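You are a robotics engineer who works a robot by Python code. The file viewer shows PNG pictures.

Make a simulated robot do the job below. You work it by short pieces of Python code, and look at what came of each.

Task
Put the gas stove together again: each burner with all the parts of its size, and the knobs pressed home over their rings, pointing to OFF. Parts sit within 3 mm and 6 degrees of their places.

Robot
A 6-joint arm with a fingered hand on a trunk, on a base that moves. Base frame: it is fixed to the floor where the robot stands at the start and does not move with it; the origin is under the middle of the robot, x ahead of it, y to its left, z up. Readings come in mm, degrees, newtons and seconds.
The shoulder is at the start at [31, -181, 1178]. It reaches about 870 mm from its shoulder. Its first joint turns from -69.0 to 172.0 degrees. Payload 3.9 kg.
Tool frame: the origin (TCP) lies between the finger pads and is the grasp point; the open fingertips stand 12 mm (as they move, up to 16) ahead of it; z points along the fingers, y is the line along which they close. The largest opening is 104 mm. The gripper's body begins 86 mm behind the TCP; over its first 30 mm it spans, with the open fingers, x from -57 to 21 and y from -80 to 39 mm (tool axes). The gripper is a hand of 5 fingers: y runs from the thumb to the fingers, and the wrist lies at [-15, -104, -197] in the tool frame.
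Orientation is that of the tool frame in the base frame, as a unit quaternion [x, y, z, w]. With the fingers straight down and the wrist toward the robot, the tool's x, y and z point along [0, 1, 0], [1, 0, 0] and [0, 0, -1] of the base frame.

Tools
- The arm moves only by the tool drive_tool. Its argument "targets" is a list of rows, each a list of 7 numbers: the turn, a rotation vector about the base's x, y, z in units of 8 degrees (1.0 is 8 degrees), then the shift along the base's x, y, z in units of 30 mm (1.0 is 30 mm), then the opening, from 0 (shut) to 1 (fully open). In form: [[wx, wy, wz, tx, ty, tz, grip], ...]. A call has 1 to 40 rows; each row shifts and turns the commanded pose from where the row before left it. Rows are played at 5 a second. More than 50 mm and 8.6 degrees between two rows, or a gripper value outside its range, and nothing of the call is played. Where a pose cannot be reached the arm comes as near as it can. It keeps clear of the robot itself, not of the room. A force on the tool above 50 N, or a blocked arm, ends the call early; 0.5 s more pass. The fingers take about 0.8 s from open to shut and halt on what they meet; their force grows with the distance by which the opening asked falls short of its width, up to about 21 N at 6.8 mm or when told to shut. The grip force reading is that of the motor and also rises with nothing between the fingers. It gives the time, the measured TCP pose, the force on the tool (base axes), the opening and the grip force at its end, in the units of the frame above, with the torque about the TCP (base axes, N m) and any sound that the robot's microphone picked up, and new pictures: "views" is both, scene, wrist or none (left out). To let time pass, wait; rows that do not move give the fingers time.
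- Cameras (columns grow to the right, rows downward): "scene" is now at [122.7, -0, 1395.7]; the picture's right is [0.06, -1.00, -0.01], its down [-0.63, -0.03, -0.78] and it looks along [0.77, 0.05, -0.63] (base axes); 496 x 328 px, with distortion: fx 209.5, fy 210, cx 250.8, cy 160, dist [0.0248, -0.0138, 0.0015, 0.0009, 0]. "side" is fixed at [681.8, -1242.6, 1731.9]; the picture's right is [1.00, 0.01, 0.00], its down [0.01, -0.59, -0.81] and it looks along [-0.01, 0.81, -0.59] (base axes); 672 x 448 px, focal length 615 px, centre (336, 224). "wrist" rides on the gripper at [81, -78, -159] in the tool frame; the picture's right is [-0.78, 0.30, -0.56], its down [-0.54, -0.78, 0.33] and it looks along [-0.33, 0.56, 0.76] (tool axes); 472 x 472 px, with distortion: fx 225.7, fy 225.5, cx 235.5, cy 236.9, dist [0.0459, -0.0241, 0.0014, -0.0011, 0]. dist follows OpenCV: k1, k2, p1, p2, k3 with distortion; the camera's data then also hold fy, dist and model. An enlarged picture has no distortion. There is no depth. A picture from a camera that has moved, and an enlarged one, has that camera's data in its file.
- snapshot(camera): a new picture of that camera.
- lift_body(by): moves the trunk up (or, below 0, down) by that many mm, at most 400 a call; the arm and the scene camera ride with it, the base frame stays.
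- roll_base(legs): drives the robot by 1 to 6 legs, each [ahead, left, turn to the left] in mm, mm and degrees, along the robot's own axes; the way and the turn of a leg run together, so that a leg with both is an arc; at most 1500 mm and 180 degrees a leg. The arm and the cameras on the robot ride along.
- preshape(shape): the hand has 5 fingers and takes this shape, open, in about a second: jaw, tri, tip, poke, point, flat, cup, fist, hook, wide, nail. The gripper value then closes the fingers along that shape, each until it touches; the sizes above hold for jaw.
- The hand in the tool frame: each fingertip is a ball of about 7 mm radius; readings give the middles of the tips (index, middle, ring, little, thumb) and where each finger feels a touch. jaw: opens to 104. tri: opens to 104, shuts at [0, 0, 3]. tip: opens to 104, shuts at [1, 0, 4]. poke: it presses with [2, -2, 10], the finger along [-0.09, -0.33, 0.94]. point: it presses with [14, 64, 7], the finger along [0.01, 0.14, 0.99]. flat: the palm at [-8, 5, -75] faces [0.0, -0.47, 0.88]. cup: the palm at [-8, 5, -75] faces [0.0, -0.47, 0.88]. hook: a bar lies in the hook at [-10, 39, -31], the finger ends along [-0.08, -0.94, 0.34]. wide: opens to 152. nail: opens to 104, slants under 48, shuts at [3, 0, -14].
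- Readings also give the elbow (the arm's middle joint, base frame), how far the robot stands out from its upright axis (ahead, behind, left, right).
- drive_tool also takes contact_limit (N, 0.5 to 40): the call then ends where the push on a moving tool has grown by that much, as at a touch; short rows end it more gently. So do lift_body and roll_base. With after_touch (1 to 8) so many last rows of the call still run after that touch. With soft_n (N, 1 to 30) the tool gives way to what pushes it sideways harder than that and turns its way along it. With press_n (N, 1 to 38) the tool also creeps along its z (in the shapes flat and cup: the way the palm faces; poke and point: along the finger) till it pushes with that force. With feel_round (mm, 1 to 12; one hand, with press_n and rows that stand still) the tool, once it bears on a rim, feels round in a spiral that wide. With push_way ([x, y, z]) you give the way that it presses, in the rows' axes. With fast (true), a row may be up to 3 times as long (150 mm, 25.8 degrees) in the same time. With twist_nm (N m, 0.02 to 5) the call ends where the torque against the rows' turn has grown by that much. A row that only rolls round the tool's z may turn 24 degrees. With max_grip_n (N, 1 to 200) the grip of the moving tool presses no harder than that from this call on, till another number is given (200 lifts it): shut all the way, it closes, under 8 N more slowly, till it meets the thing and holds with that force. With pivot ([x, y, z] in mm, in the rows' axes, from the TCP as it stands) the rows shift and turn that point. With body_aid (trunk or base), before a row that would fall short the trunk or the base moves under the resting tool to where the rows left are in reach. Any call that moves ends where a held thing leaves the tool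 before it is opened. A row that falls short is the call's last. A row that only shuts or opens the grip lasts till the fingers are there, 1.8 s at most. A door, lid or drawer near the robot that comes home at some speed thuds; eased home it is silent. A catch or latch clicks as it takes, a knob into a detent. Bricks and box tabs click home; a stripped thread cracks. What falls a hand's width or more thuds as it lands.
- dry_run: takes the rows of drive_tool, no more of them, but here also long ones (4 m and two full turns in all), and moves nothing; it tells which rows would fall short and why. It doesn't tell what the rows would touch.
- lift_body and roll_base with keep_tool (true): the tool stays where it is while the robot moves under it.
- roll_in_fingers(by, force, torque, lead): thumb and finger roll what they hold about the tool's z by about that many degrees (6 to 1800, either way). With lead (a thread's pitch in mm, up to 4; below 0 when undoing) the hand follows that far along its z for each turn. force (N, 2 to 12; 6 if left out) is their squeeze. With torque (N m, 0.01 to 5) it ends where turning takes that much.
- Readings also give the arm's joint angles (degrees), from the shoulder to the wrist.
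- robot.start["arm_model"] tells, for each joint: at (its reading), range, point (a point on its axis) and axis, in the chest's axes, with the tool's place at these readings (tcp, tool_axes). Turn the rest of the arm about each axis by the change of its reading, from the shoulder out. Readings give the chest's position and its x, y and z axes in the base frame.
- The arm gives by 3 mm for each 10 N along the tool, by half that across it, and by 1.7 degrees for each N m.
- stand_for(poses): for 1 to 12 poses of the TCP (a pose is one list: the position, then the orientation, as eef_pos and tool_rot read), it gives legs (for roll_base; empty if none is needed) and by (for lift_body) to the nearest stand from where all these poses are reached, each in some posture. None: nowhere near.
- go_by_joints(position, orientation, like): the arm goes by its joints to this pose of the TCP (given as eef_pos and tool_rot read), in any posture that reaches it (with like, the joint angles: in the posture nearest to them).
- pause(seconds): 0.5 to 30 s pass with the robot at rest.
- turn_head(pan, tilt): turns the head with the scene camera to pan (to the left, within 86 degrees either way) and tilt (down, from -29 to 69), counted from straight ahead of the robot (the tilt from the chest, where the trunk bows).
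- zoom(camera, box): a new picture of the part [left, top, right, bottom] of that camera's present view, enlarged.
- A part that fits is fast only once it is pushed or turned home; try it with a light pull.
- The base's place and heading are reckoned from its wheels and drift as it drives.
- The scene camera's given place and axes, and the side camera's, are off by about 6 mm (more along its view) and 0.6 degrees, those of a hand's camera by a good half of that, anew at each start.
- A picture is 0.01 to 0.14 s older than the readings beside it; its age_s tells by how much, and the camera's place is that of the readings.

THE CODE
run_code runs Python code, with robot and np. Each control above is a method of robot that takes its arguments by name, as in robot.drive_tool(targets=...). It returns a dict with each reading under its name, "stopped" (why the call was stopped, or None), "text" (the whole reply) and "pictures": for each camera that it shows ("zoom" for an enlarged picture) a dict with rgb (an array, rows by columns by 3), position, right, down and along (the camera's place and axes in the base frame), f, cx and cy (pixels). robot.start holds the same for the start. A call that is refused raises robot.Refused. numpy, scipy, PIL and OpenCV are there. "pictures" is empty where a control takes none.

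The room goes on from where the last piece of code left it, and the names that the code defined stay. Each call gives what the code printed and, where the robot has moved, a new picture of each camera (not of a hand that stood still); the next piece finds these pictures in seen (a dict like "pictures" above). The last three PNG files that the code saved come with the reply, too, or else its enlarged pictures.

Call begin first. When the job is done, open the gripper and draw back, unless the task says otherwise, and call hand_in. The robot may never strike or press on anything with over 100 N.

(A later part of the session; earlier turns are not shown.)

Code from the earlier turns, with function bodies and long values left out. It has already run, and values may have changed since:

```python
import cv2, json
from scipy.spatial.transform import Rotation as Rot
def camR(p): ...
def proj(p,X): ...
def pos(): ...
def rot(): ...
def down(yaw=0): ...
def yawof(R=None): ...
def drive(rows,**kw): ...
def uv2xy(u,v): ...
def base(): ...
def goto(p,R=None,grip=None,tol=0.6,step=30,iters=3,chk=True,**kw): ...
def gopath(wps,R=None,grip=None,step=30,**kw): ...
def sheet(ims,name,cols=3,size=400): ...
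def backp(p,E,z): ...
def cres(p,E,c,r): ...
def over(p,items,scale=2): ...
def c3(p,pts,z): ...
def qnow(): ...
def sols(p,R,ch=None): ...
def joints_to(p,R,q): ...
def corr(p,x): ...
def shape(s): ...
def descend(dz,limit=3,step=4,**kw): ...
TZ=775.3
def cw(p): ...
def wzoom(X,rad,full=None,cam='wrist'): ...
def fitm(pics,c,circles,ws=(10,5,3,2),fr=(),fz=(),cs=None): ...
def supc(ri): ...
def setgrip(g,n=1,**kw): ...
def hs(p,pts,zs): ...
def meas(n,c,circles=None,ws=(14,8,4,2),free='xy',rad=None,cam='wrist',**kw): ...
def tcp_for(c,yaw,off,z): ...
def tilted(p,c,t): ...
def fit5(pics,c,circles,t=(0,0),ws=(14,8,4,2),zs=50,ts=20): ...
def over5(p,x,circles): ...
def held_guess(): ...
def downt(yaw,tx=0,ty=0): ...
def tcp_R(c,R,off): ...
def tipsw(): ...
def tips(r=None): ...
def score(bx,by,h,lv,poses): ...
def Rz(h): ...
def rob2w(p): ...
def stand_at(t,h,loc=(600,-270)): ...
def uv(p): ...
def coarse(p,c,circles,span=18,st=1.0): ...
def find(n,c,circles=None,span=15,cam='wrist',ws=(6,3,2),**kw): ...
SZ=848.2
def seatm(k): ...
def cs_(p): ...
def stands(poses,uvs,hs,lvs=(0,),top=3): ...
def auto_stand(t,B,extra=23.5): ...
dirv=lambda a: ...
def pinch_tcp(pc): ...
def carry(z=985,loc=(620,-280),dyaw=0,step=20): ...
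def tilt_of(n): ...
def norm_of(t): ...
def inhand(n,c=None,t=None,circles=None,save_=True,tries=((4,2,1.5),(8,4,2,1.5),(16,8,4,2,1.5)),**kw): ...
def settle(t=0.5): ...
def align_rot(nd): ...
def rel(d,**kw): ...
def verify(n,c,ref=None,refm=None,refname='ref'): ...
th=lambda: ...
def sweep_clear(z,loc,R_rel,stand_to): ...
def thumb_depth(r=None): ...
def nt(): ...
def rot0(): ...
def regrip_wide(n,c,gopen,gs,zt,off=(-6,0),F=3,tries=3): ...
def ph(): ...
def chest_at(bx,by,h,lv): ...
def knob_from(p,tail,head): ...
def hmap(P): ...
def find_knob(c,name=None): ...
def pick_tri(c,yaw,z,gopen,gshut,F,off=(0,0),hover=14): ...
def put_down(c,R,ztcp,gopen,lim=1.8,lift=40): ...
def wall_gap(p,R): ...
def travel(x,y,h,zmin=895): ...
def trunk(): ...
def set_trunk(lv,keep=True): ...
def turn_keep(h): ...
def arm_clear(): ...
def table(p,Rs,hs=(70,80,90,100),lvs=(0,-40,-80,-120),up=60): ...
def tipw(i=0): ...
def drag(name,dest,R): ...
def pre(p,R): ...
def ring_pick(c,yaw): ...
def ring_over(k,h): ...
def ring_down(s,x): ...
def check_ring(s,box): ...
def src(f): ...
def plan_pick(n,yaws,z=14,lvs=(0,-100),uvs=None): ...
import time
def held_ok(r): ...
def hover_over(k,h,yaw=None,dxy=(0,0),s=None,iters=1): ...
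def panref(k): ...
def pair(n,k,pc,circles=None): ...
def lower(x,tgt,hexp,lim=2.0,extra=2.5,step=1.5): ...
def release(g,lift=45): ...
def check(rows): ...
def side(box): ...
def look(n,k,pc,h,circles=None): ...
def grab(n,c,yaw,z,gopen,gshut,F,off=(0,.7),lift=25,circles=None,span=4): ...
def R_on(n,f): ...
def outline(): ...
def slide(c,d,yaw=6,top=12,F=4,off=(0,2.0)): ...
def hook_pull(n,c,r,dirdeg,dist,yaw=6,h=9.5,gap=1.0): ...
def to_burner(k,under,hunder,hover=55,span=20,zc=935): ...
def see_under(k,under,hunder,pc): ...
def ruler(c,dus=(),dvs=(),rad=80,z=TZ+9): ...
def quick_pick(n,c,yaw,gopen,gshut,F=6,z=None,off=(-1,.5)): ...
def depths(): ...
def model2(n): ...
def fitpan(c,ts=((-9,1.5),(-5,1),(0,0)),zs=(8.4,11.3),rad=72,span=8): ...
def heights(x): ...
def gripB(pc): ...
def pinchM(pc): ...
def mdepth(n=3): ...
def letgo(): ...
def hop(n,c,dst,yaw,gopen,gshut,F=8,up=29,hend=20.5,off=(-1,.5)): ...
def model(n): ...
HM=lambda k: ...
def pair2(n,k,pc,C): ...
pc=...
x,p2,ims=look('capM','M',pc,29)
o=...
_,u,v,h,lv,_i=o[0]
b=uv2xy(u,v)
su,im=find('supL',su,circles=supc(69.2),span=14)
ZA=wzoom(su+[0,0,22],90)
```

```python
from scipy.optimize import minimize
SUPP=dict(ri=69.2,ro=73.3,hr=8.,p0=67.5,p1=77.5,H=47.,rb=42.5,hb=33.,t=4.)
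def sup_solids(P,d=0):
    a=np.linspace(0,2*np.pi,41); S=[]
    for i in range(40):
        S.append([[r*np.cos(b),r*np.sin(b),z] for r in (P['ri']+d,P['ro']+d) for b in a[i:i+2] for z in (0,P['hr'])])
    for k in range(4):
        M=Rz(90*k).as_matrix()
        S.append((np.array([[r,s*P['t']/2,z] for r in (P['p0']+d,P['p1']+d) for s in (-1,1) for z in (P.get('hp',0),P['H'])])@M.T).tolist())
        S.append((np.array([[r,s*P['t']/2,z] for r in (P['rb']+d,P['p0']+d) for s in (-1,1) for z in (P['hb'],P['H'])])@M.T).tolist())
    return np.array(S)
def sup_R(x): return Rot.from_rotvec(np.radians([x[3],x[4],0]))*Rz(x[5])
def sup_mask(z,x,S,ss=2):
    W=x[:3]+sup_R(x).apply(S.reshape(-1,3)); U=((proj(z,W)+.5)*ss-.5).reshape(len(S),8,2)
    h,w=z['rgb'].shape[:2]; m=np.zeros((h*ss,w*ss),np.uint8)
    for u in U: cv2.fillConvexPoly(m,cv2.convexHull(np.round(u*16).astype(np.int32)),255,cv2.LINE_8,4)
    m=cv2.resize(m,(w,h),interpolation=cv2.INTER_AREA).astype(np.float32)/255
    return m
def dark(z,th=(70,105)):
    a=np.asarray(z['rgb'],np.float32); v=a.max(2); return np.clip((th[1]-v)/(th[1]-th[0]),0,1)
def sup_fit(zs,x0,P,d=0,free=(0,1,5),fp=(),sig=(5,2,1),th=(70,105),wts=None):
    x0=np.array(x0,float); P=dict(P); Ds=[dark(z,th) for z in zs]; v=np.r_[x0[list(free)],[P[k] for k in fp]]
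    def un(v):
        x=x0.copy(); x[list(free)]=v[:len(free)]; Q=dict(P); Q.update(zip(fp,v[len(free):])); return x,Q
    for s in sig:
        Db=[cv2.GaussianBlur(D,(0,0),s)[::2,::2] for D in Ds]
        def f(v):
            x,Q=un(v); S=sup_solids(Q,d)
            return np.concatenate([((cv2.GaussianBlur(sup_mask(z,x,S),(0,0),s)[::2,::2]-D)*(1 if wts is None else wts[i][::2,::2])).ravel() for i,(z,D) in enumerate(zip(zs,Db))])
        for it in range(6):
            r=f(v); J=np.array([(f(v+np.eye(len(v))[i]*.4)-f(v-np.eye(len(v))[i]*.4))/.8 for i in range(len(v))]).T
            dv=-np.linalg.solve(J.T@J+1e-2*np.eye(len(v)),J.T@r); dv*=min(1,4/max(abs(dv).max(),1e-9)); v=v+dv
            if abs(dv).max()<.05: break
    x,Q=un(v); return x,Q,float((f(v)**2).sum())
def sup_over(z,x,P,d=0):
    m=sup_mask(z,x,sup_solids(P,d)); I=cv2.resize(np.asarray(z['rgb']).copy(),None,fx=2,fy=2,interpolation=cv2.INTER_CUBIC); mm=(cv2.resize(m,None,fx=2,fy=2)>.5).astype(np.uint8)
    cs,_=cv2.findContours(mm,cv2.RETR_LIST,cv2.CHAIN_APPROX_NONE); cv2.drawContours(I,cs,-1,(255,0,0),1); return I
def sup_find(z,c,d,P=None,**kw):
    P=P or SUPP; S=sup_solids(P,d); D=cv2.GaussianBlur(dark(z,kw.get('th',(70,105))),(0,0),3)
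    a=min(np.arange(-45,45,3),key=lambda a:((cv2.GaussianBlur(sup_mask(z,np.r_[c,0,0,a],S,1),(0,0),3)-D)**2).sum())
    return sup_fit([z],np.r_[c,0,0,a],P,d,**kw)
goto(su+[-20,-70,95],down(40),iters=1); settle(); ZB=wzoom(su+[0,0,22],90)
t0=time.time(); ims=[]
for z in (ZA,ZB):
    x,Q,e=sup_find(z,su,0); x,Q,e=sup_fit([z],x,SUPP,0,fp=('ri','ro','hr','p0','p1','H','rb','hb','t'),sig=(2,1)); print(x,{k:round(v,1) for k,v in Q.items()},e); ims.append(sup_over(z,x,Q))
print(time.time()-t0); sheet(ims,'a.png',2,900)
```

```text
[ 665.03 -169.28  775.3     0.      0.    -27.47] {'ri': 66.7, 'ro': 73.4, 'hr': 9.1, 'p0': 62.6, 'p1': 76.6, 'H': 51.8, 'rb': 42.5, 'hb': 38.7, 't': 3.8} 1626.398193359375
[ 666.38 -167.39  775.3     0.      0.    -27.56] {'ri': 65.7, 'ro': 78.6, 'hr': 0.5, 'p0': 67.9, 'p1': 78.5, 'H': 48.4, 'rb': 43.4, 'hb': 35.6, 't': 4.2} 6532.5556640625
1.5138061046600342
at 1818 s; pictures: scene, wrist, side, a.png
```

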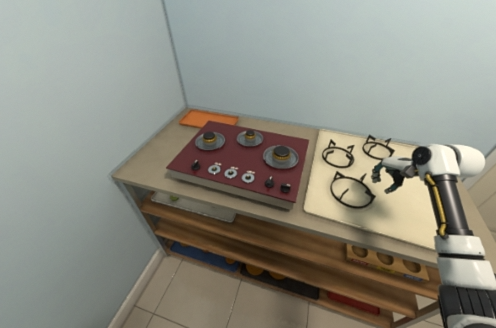

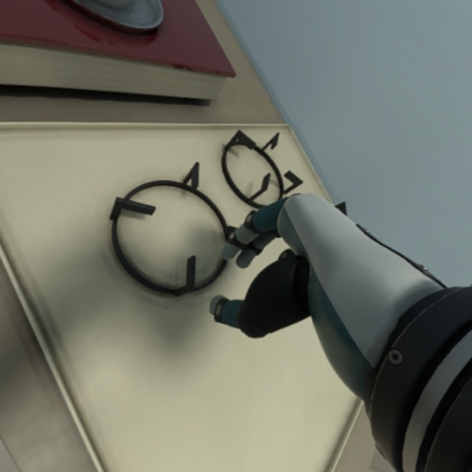

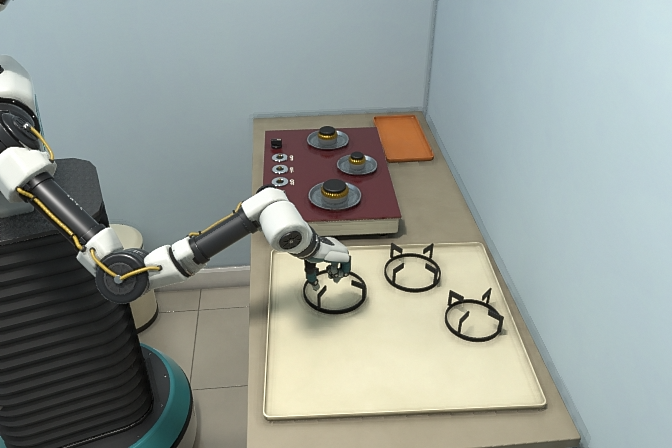

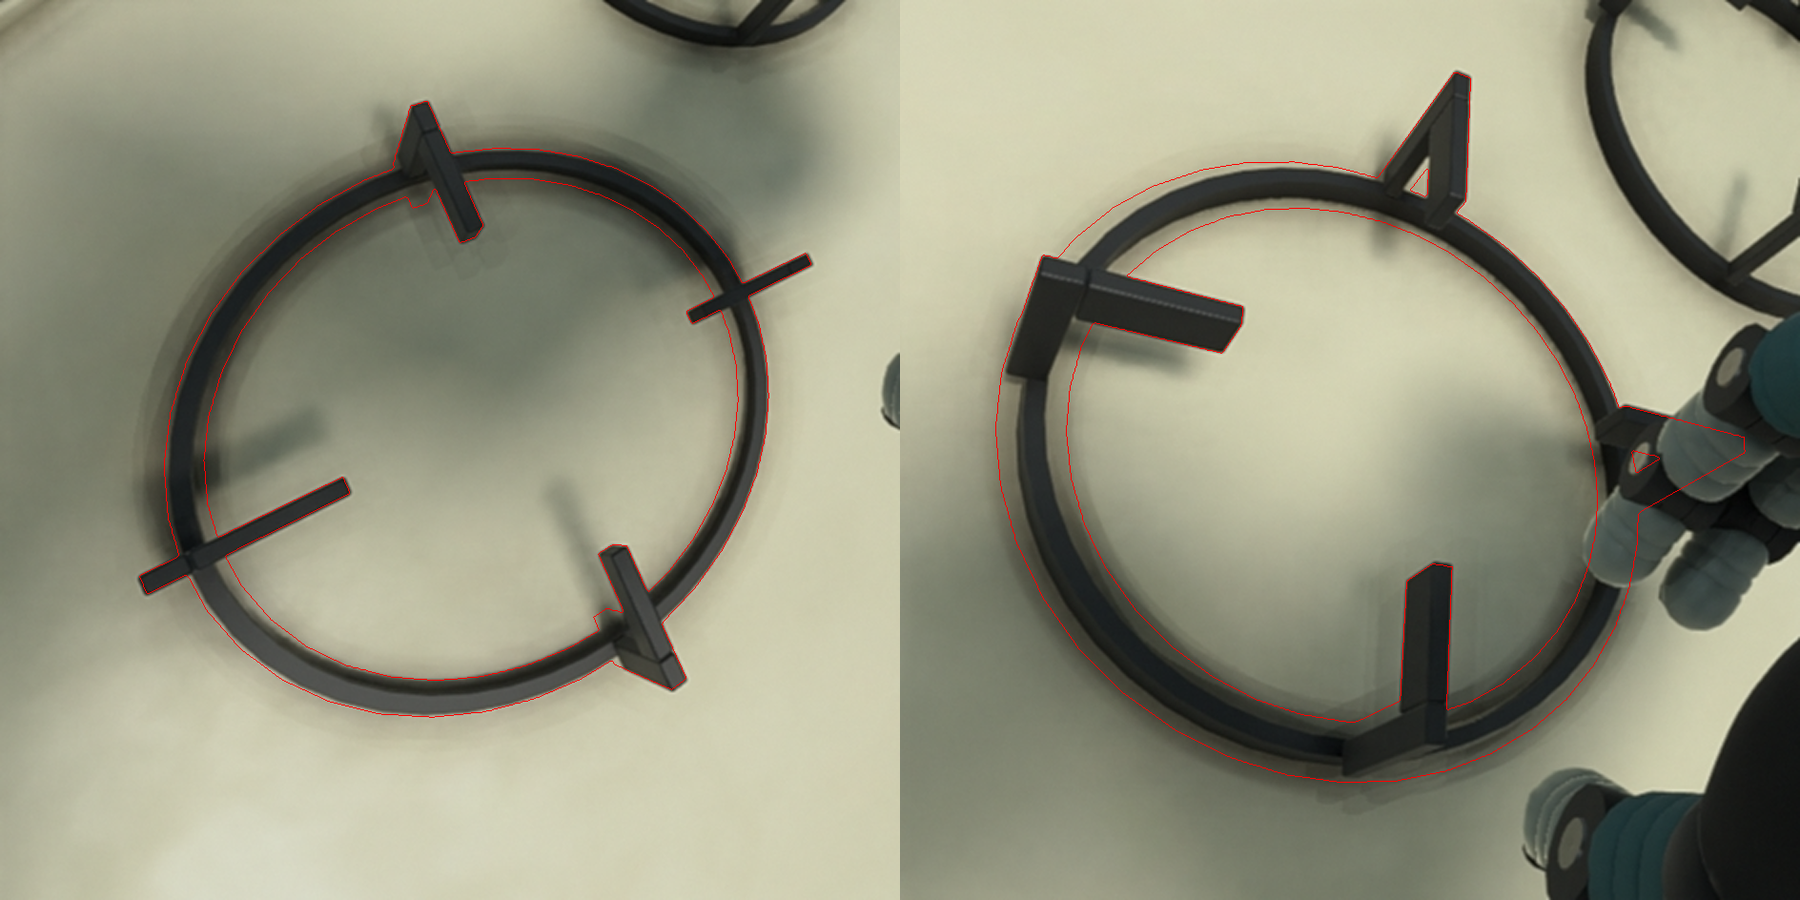

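```python
print(pos(), yawof(rot()) if True else None, base())
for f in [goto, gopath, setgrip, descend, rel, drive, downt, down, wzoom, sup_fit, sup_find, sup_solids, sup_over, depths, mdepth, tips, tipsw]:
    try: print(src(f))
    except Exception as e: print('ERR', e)
print(SUPP)
```

```text
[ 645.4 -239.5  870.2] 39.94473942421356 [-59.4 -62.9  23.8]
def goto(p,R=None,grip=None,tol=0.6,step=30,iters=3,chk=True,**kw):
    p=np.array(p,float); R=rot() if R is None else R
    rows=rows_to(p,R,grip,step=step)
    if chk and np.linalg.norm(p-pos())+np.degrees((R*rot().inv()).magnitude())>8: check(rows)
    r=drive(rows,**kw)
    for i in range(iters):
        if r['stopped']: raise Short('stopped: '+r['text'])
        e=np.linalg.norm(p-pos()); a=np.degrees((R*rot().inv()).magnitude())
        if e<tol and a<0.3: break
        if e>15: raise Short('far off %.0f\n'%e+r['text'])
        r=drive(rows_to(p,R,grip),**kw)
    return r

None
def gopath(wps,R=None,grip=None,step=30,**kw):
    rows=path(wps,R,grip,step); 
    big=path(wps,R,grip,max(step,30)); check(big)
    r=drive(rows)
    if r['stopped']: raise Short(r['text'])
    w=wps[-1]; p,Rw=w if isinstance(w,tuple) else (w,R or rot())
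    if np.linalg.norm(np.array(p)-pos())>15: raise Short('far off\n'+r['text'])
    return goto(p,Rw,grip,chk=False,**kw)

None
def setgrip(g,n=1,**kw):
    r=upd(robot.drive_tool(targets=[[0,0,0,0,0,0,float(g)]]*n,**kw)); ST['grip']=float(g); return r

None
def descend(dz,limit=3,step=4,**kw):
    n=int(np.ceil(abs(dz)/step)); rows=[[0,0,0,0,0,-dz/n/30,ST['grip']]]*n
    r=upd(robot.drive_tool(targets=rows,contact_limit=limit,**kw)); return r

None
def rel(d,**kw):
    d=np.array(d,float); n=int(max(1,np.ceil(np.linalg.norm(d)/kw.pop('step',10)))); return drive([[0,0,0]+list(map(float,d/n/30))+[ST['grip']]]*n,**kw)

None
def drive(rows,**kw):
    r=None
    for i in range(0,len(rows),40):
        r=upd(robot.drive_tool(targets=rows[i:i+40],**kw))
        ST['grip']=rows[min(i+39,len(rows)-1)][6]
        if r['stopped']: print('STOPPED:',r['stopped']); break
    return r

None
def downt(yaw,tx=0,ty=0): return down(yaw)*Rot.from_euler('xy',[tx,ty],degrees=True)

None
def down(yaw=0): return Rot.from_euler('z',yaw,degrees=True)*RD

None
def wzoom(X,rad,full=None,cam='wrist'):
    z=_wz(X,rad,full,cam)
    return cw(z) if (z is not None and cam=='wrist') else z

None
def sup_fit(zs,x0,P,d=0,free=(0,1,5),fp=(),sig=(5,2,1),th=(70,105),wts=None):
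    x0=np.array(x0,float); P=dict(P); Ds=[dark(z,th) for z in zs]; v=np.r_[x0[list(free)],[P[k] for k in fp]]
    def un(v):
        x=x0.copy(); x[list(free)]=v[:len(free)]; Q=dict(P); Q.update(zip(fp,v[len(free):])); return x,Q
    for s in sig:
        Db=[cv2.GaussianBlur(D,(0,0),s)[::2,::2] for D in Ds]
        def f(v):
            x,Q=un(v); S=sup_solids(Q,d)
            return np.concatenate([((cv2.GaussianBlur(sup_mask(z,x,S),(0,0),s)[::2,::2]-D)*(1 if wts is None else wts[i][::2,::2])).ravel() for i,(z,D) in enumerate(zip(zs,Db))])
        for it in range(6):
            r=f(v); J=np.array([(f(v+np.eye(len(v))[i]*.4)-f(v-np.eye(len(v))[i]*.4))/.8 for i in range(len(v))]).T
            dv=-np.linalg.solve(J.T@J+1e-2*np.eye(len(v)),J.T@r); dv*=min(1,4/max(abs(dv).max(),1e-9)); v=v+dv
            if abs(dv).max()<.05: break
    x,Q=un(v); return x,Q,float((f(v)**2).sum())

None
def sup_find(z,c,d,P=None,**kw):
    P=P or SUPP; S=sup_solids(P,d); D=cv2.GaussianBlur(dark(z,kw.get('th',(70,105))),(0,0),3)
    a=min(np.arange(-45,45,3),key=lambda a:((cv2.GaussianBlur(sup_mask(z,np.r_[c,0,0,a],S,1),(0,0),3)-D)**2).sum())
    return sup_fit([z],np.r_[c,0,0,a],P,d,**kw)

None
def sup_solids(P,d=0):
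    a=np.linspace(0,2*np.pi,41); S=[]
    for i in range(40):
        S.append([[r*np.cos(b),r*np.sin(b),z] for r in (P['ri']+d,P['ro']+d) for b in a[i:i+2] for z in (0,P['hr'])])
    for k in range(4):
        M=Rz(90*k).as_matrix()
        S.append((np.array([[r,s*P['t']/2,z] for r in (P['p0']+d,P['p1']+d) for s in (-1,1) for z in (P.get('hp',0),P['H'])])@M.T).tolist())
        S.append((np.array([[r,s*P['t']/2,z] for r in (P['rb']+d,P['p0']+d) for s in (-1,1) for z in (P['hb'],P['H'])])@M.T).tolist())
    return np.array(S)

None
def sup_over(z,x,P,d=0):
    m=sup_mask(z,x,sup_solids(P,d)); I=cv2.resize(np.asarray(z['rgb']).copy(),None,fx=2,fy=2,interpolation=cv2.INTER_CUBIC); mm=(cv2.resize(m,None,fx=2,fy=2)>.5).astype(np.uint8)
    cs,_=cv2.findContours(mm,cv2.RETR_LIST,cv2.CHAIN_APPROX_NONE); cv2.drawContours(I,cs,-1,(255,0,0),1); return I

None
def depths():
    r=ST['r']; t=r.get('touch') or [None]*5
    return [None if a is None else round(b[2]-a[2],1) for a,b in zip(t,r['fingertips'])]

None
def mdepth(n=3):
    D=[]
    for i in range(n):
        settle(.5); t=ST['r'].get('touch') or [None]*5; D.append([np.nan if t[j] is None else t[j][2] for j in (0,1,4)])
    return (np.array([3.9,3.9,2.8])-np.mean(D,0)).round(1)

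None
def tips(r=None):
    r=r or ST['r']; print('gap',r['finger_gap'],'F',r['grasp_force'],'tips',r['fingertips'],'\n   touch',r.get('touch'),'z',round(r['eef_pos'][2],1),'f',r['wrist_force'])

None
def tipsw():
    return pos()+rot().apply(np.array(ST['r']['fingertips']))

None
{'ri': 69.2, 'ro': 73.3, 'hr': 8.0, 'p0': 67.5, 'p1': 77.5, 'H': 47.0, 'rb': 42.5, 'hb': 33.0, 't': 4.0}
at 1818 s; pictures: none, as the robot has not moved
```

```python
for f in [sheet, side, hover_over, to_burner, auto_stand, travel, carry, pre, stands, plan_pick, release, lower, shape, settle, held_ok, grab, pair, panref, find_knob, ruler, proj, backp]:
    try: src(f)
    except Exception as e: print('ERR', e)
a=robot.snapshot(camera='side')['pictures']['side']['rgb']; b=robot.snapshot(camera='wrist')['pictures']['wrist']['rgb']; c=robot.snapshot(camera='scene')['pictures']['scene']['rgb']
z=side([298,250,374,322])
sheet([a,b,c,z['rgb'] if isinstance(z,dict) else z],'a.png',2,672)
```

```text
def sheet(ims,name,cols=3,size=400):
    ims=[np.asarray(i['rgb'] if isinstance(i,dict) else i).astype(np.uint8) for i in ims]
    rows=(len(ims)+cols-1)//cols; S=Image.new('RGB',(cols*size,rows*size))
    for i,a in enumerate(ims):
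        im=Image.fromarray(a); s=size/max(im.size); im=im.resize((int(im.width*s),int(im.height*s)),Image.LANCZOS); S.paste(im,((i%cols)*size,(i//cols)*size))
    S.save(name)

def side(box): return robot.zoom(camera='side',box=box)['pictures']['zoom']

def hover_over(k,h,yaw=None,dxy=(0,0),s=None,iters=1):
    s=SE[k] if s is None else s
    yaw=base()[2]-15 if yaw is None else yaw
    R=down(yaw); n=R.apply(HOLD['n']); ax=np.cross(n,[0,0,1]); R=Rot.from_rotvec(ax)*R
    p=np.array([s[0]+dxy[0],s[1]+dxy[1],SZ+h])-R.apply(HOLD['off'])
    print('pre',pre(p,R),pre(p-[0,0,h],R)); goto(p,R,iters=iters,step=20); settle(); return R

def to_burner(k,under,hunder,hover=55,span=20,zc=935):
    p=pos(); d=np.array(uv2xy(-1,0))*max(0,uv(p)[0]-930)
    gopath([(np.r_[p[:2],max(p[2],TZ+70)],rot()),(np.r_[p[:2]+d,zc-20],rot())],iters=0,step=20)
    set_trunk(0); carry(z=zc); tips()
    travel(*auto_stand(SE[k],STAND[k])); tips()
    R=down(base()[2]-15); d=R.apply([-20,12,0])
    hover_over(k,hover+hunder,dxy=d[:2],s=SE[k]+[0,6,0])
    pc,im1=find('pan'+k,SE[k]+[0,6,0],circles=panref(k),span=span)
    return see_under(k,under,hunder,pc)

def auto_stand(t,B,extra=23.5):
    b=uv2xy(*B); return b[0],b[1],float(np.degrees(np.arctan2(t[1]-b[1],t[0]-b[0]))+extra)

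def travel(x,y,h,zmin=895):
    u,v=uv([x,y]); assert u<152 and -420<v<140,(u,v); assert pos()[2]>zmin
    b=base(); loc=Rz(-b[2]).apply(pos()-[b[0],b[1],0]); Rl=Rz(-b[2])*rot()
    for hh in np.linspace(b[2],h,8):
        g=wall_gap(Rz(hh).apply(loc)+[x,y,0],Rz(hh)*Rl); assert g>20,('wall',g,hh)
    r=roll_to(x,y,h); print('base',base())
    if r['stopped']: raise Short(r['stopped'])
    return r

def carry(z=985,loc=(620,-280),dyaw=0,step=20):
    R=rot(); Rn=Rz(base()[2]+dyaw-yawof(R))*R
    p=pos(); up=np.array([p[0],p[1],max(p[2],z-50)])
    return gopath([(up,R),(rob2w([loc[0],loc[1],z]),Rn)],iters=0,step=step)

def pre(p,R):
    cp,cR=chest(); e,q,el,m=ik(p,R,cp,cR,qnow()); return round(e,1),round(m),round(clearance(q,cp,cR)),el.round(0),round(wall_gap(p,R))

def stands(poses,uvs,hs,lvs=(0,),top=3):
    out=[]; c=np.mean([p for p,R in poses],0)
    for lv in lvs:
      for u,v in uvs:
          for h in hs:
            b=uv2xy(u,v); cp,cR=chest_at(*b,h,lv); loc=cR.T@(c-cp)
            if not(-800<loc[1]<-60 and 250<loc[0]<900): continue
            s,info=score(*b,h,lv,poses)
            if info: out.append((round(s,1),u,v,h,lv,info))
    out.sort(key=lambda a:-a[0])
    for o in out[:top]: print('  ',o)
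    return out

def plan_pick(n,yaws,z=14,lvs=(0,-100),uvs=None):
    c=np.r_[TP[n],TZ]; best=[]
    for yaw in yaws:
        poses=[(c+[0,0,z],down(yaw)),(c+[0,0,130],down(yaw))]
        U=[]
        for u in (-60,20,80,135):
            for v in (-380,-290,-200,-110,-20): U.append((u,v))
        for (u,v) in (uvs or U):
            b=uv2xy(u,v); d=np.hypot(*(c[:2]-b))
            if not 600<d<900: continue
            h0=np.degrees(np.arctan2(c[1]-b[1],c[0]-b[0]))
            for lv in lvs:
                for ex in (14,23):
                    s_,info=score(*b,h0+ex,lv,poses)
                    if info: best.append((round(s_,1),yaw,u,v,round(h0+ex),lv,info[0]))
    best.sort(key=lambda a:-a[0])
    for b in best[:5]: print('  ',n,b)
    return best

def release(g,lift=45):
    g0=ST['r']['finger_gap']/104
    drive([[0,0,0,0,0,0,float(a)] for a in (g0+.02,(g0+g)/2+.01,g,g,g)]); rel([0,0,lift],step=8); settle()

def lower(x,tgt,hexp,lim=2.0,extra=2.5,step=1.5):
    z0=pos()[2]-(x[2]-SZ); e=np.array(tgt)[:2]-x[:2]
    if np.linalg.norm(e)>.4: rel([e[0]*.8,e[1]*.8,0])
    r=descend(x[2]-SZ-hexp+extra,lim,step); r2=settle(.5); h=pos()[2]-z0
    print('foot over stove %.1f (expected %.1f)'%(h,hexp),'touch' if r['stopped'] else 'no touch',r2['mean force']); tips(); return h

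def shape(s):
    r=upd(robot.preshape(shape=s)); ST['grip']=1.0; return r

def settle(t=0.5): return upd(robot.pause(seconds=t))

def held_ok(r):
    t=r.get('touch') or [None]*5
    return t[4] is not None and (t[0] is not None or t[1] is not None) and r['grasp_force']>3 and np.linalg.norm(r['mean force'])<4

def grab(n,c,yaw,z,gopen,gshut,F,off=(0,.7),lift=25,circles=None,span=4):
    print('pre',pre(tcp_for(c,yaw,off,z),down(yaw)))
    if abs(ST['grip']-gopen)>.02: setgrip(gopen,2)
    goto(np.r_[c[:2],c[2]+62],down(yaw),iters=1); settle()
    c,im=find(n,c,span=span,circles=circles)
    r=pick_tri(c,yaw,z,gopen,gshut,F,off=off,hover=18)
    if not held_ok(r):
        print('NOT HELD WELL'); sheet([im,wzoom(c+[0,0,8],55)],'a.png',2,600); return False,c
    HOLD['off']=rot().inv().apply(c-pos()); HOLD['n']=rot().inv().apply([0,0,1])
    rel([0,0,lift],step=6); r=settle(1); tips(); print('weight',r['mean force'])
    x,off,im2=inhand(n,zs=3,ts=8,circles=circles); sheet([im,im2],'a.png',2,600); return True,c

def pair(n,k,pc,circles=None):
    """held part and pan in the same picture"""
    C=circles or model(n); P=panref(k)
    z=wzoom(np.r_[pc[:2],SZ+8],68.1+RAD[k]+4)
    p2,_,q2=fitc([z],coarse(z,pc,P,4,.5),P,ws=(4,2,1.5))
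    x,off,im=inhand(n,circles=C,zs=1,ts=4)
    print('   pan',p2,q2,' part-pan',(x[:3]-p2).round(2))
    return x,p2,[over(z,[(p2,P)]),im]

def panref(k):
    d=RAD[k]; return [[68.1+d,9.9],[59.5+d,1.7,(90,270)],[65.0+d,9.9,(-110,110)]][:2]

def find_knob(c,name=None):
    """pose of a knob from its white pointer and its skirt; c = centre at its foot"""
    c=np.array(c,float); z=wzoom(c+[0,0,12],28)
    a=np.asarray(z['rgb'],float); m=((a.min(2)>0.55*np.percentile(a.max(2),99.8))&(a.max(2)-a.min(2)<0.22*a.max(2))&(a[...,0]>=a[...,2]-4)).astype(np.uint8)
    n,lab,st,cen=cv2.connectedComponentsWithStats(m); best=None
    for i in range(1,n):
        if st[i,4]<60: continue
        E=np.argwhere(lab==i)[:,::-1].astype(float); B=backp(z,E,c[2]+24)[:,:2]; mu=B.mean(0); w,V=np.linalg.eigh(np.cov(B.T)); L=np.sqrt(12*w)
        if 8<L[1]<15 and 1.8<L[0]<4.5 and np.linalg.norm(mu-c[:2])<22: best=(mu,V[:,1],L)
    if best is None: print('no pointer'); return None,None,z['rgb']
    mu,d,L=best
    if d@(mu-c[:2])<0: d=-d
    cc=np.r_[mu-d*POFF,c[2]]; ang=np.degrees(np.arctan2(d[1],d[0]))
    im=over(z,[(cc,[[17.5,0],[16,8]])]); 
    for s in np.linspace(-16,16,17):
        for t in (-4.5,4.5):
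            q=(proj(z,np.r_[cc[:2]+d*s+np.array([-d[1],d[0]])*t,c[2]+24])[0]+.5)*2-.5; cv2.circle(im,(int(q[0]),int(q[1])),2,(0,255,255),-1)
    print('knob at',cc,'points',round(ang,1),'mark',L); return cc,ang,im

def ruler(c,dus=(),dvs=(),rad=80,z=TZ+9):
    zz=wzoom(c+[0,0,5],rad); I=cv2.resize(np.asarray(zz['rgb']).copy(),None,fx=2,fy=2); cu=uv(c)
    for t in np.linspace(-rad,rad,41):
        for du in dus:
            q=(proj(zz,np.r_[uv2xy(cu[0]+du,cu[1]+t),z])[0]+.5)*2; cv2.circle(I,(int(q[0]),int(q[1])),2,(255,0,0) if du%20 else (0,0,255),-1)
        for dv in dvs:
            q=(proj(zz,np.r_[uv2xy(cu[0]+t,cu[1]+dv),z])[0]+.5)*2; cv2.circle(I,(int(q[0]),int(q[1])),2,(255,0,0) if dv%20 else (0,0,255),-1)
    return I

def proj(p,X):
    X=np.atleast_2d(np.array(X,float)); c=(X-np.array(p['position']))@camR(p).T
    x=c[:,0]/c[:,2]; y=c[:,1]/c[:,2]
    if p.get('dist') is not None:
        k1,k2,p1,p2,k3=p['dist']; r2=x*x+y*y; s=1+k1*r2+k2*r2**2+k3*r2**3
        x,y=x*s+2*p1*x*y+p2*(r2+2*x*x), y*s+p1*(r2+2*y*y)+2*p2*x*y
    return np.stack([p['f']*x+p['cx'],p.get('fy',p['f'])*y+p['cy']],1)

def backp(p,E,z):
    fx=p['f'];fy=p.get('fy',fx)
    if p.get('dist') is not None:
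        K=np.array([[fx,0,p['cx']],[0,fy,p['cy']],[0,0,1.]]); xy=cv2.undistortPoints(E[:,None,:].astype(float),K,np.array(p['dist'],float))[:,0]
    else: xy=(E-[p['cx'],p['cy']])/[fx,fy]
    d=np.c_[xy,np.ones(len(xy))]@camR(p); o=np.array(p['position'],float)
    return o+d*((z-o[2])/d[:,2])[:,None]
at 1818 s; pictures: a.png
```

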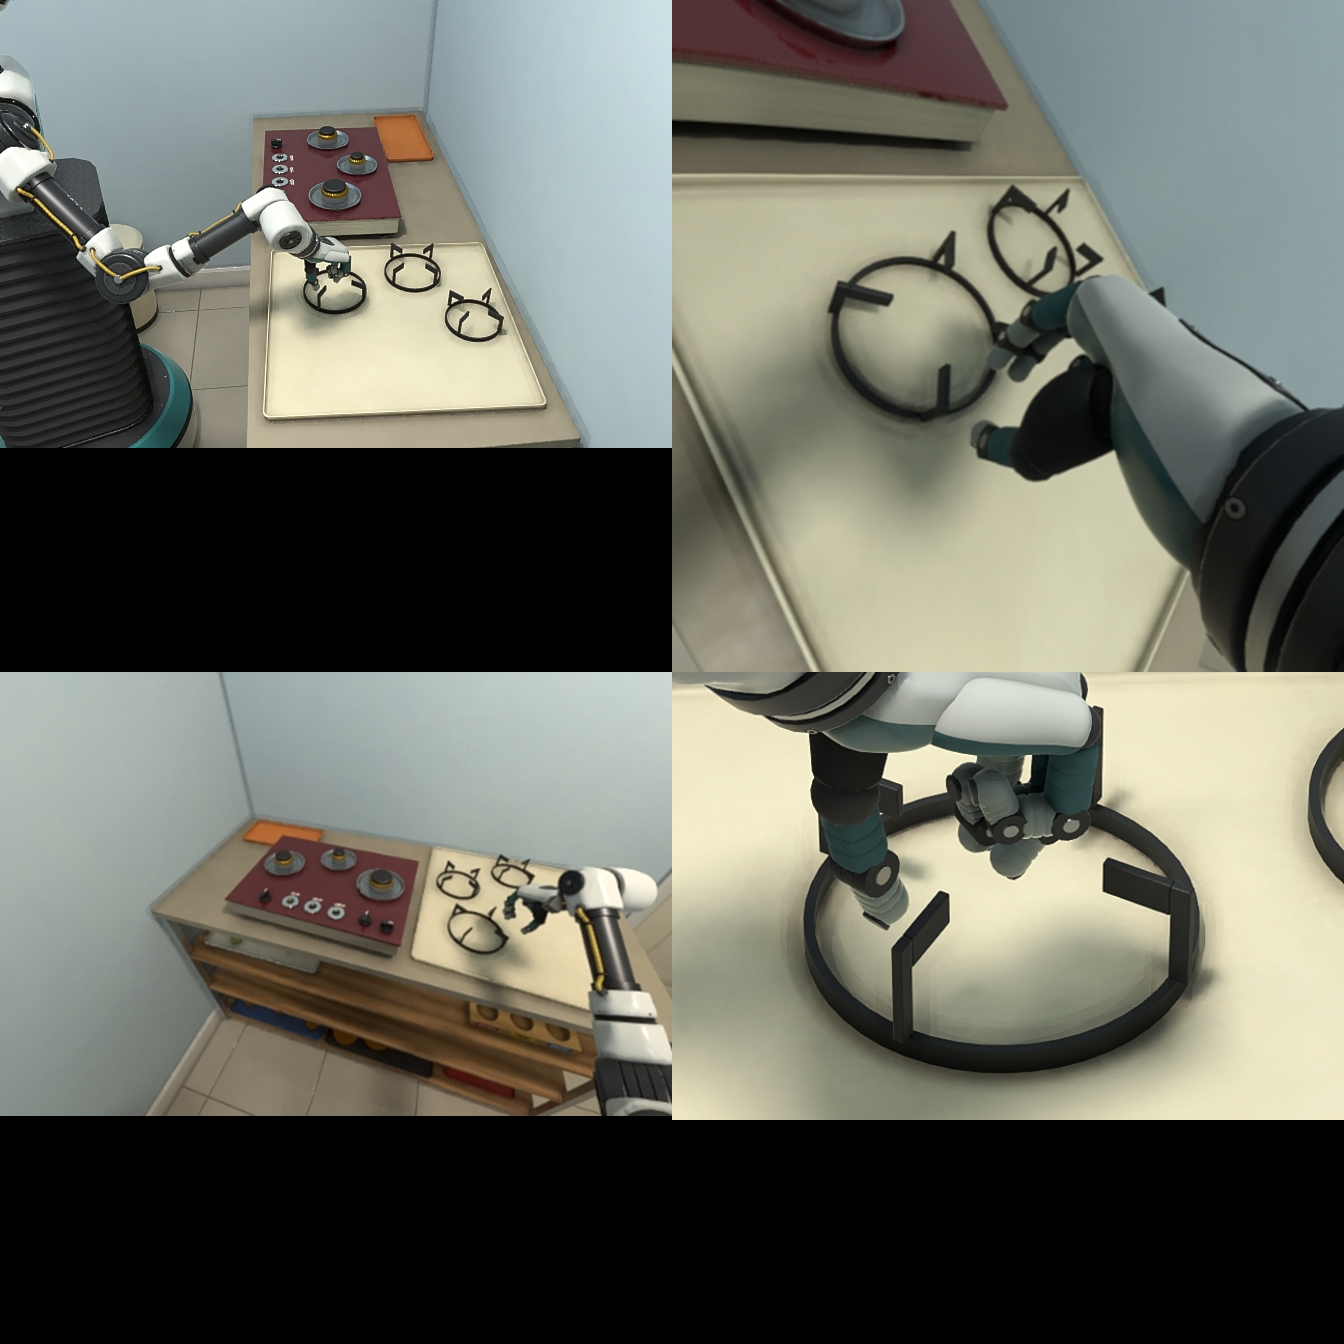

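```python
rel([0,0,25]); shape('tip')
for g in (.55,.45,.36,.30):
    setgrip(g,2); settle(.5); print(g); tips()
setgrip(.5,2)
sheet([side([298,235,374,307]),wzoom(pos(),60)],'a.png',2,600)
```

```text
0.55
gap 56.9 F 0.0 tips [[0.1, 35.0, 3.6], [-9.2, -4.0, -47.7], [-24.7, -7.0, -54.7], [-35.9, -8.3, -62.4], [-0.4, -36.3, 3.5]] 
   touch None z 893.8 f [0.7, -0.6, 1.0]
0.45
gap 45.5 F 0.1 tips [[-0.2, 29.3, 3.8], [-8.9, -4.6, -46.7], [-24.7, -7.0, -54.7], [-35.5, -8.2, -63.0], [0.0, -31.0, 3.0]] 
   touch None z 893.8 f [-0.6, -0.5, -0.5]
0.36
gap 37.3 F 0.1 tips [[-0.6, 26.4, 3.9], [-7.6, -4.1, -47.1], [-24.7, -7.0, -54.7], [-37.4, -7.6, -60.4], [-0.2, -26.9, 3.1]] 
   touch None z 893.8 f [0.9, -0.9, 0.3]
0.3
gap 31.4 F 0.0 tips [[-0.5, 22.8, 4.0], [-7.4, -3.8, -46.9], [-24.7, -7.0, -54.7], [-36.5, -8.8, -61.6], [-0.2, -23.0, 3.1]] 
   touch None z 893.8 f [0.0, -0.7, 0.1]
at 1827 s; pictures: scene, wrist, side, a.png
```

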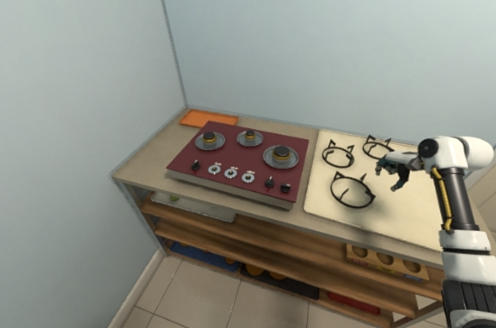

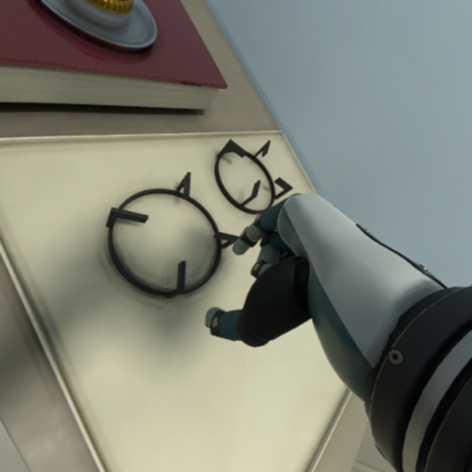

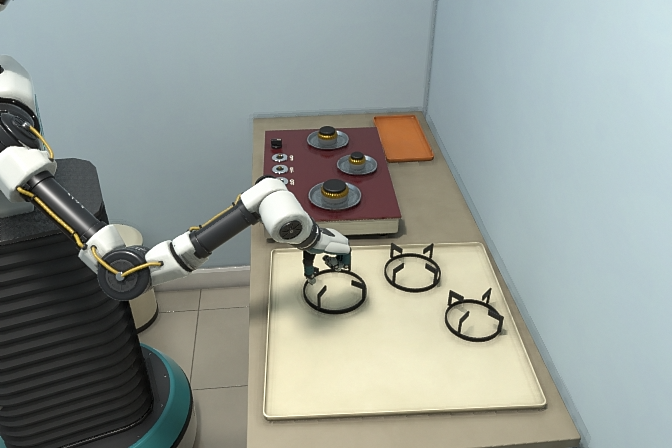

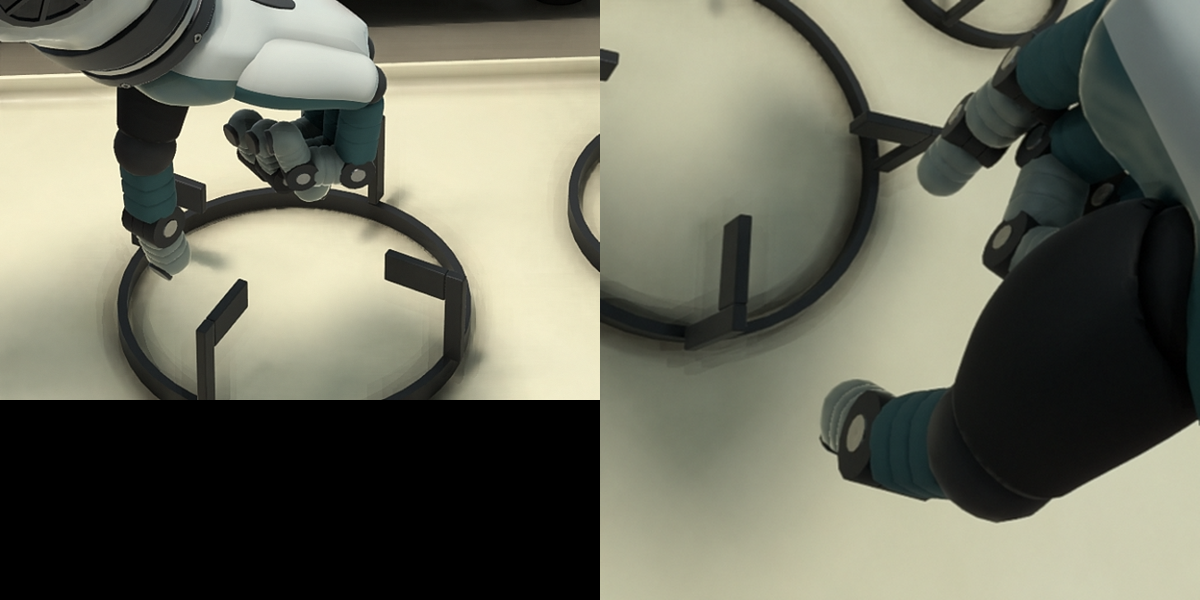

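```python
SUPP.update(H=48.4,hb=35.6,rb=43.2,p1=78)
def sup_pose(c,a,d,tx=-10,hi=43,P=None):
    """TCP pose for the radial pinch; a = hand yaw (direction from the post to the centre)"""
    P=P or SUPP; R=downt(a,tx); e=np.array([np.cos(np.radians(a)),np.sin(np.radians(a)),0])
    w=P['p1']-P['rb']+14; mid=(P['p1']+P['rb'])/2+d
    half=w/2/np.cos(np.radians(tx))
    tipi=np.array([c[0],c[1],c[2]+hi])-e*(mid-w/2)
    return tipi-R.apply([-0.3,half,3.9]),R
c=np.r_[665.5,-169,TZ]
for a in (62.5,-27.5):
    p,R=sup_pose(c,a,0); print(a,p,pre(p,R),pre(p+[0,0,100],R), R.apply([[0,25,3.9],[0,-25,3.1]])+p-c)
p,R=sup_pose(c,62.5,0)
goto(p+[0,0,45],R,iters=1); settle()
z=wzoom(c+[0,0,20],100)
x,Q,e=sup_fit([z],np.r_[c,0,0,62.5],SUPP,0,th=(55,80)); print(x,e)
sheet([sup_over(z,x,SUPP),side([298,250,374,322])],'a.png',2,800)
```

```text
62.5 [ 636.94 -223.22  817.84] (0.0, 41, 115, array([ 271., -349.,  973.]), 364) (0.0, 33, 201, array([ 285., -366., 1002.]), 364) [[-16.88 -31.78  43.04]
 [-39.68 -75.58  35.14]]
-27.5 [ 611.28 -140.44  817.84] (0.0, 25, 119, array([ 202., -159.,  889.]), 393) (0.0, 24, 218, array([ 238., -143.,  916.]), 393) [[-31.78  16.88  43.04]
 [-75.58  39.68  35.14]]
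[ 664.93 -170.76  775.3     0.      0.     62.38] 9759.4580078125
at 1829 s; pictures: scene, wrist, side, a.png
```

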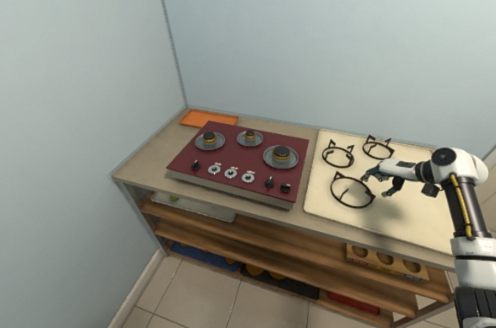

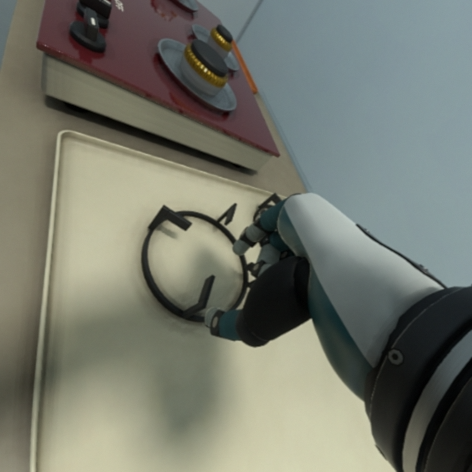

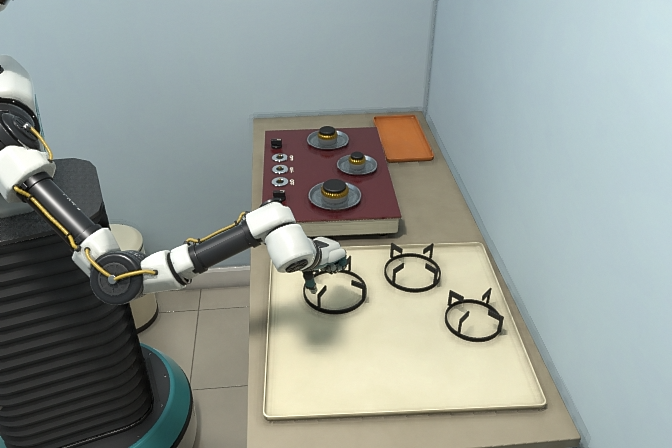

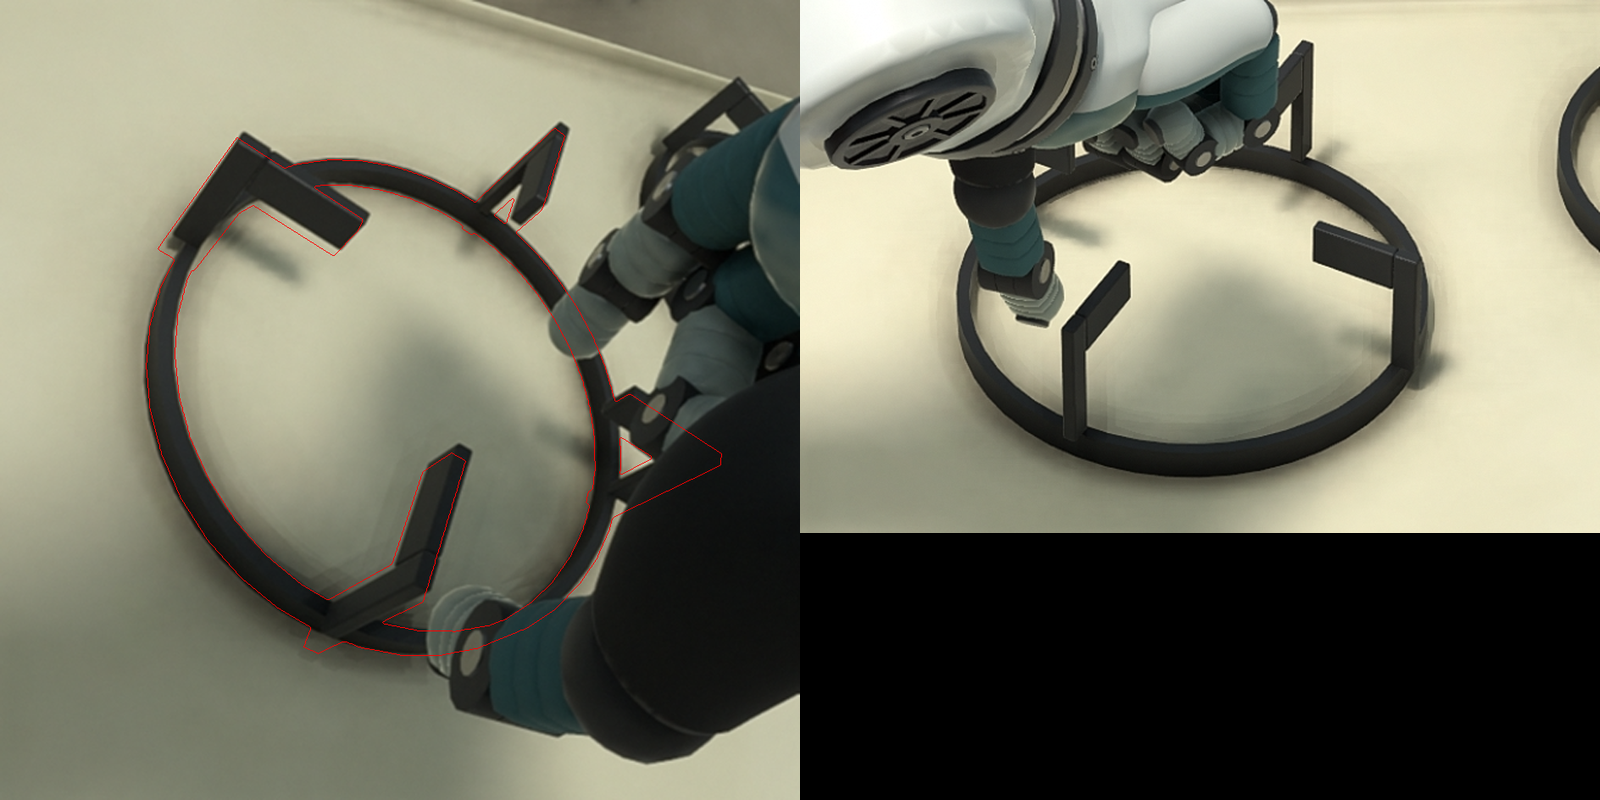

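```python
HP=np.array([(229,246),(245,222),(270,196),(320,188),(440,280),(472,280),(472,472),(345,472),(340,400),(305,335),(255,354),(208,343),(200,315),(213,300),(234,304),(246,275),(249,261),(233,260)],float)
def handmask(z,poly=HP):
    w=robot.snapshot(camera='wrist')['pictures']['wrist']
    K=np.array([[w['f'],0,w['cx']],[0,w.get('fy',w['f']),w['cy']],[0,0,1.]])
    M=np.ones((472,472),np.float32); cv2.fillPoly(M,[poly.astype(np.int32)],0)
    H,W=np.asarray(z['rgb']).shape[:2]; yy,xx=np.mgrid[:H,:W]
    d=np.c_[(xx.ravel()-z['cx'])/z['f'],(yy.ravel()-z['cy'])/z['f'],np.ones(H*W)]@camR(z)
    q=proj(w,np.array(w['position'])+d*100).astype(np.float32)
    return cv2.remap(M,q[:,0].reshape(H,W),q[:,1].reshape(H,W),cv2.INTER_LINEAR,borderValue=0)
w1=handmask(z); z1=z
SUPP['hp']=4
x,Q,e=sup_fit([z1],x,SUPP,0,free=(0,1,5),fp=('H','hb','rb','p0','p1','hp'),th=(50,75),wts=[w1],sig=(3,1.5,1)); print(x,{k:round(v,1) for k,v in Q.items()},e)
im=sup_over(z1,x,Q)
zb=wzoom(np.r_[x[:2],TZ+35]-60*np.array([np.cos(np.radians(x[5])),np.sin(np.radians(x[5])),0]),35)
sheet([im,(dark(z1,(50,75))*w1*255)[...,None].repeat(3,2),sup_over(zb,x,Q)],'a.png',3,660)
```

```text
[ 664.41 -170.61  775.3     0.      0.     62.44] {'ri': 69.2, 'ro': 73.3, 'hr': 8.0, 'p0': 69.7, 'p1': 76.7, 'H': 51.2, 'rb': 42.8, 'hb': 39.5, 't': 4.0, 'hp': 7.2} 185.9442138671875
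at 1829 s; pictures: a.png
```

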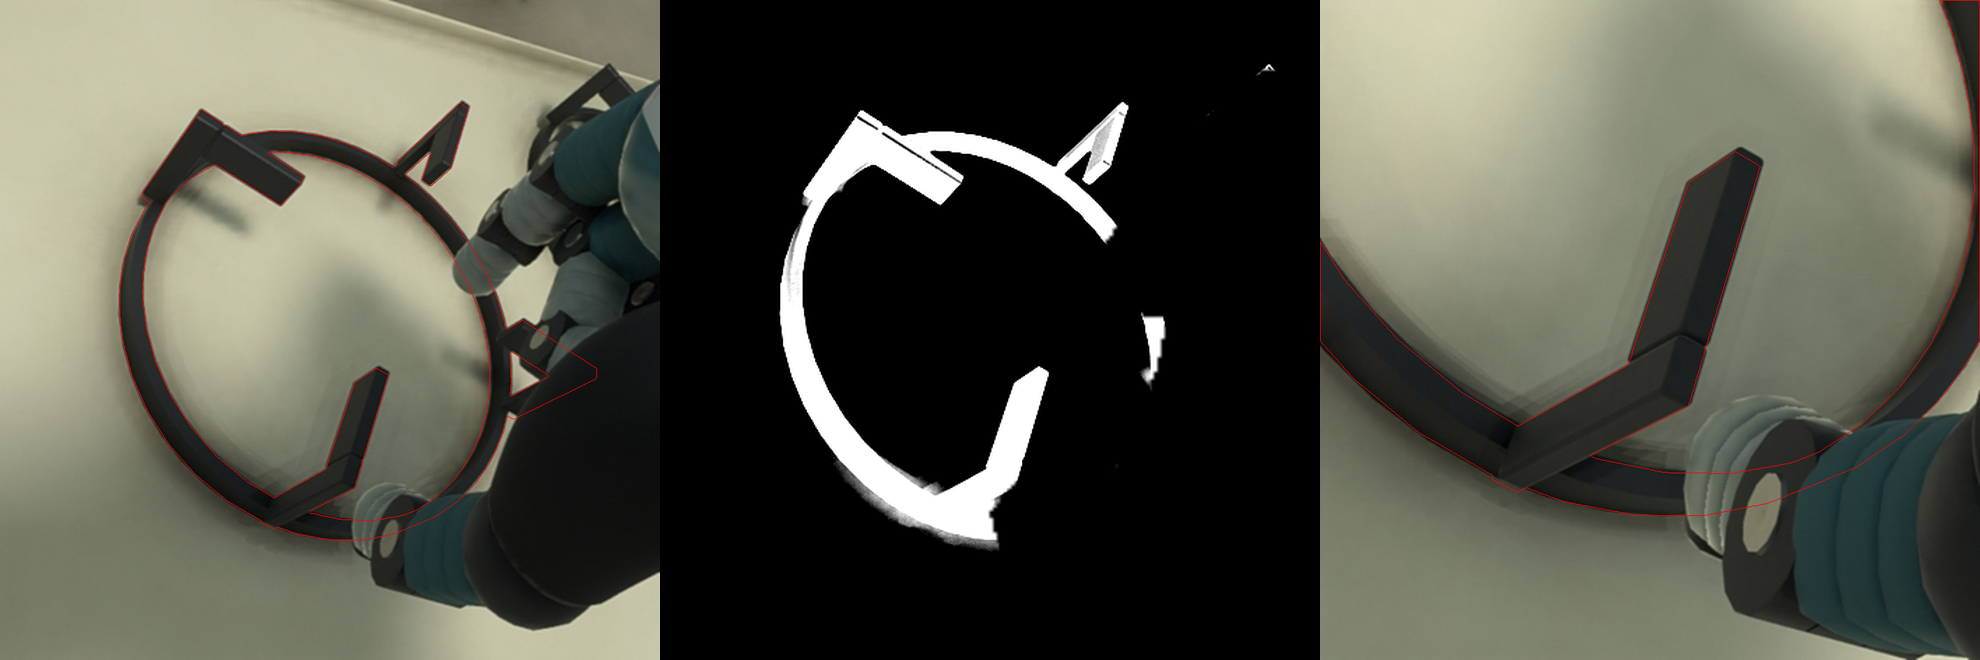

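```python
SUPP.update(p0=69.7,p1=76.7,H=51.2,hb=39.4,rb=42.8,hp=7.2)
def sup_see(x,d,free=(0,1,5),th=(50,75),sig=(3,1.5,1),fp=()):
    z=wzoom(np.r_[x[:3]]+[0,0,22],98+d); w=handmask(z)
    x,Q,e=sup_fit([z],x,SUPP,d,free=free,fp=fp,th=th,wts=[w],sig=sig); print('sup',x.round(2),{k:round(Q[k],1) for k in fp},round(e)); return x,sup_over(z,x,Q,d)
def blade_tool(x,d):
    """blade ends in the tool frame"""
    R=Rz(x[5]); Rs=sup_R(x) if False else R
    P=np.array([[-(SUPP['rb']+d),0,45.3],[-(SUPP['p1']+d),0,37]])
    return rot().inv().apply(x[:3]+Rs.apply(P)-pos())
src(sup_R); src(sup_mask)
p,R=sup_pose(x[:3],x[5],0,hi=45)
setgrip(.47,2); goto(p+[0,0,20],R,iters=2); settle()
x,im=sup_see(x,0,fp=('H','hb'))
p,R=sup_pose(x[:3],x[5],0,hi=45)
goto(p+[0,0,20],R,iters=2); r=descend(20,2.5,4); print(r['stopped']); goto(p,R,iters=2); settle(); tips()
x2,im2=sup_see(x,0); print(blade_tool(x2,0))
sheet([im,im2,wzoom(pos(),45),side([300,268,350,318])],'a.png',2,700)
```

```text
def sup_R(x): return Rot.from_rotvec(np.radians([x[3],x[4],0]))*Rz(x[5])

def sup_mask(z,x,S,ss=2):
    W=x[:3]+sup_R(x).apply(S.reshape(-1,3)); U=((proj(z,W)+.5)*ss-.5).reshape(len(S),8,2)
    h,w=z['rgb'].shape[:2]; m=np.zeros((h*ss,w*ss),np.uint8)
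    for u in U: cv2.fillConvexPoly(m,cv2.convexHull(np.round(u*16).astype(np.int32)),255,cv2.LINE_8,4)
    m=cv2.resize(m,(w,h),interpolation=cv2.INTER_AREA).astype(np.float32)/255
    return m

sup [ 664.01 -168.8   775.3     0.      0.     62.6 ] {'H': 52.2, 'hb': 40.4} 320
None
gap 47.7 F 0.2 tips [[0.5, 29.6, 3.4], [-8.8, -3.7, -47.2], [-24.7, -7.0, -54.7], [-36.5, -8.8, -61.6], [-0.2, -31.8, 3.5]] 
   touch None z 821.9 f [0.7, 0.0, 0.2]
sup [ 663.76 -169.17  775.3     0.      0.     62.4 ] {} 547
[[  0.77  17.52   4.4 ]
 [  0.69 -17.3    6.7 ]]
at 1837 s; pictures: scene, wrist, side, a.png
```

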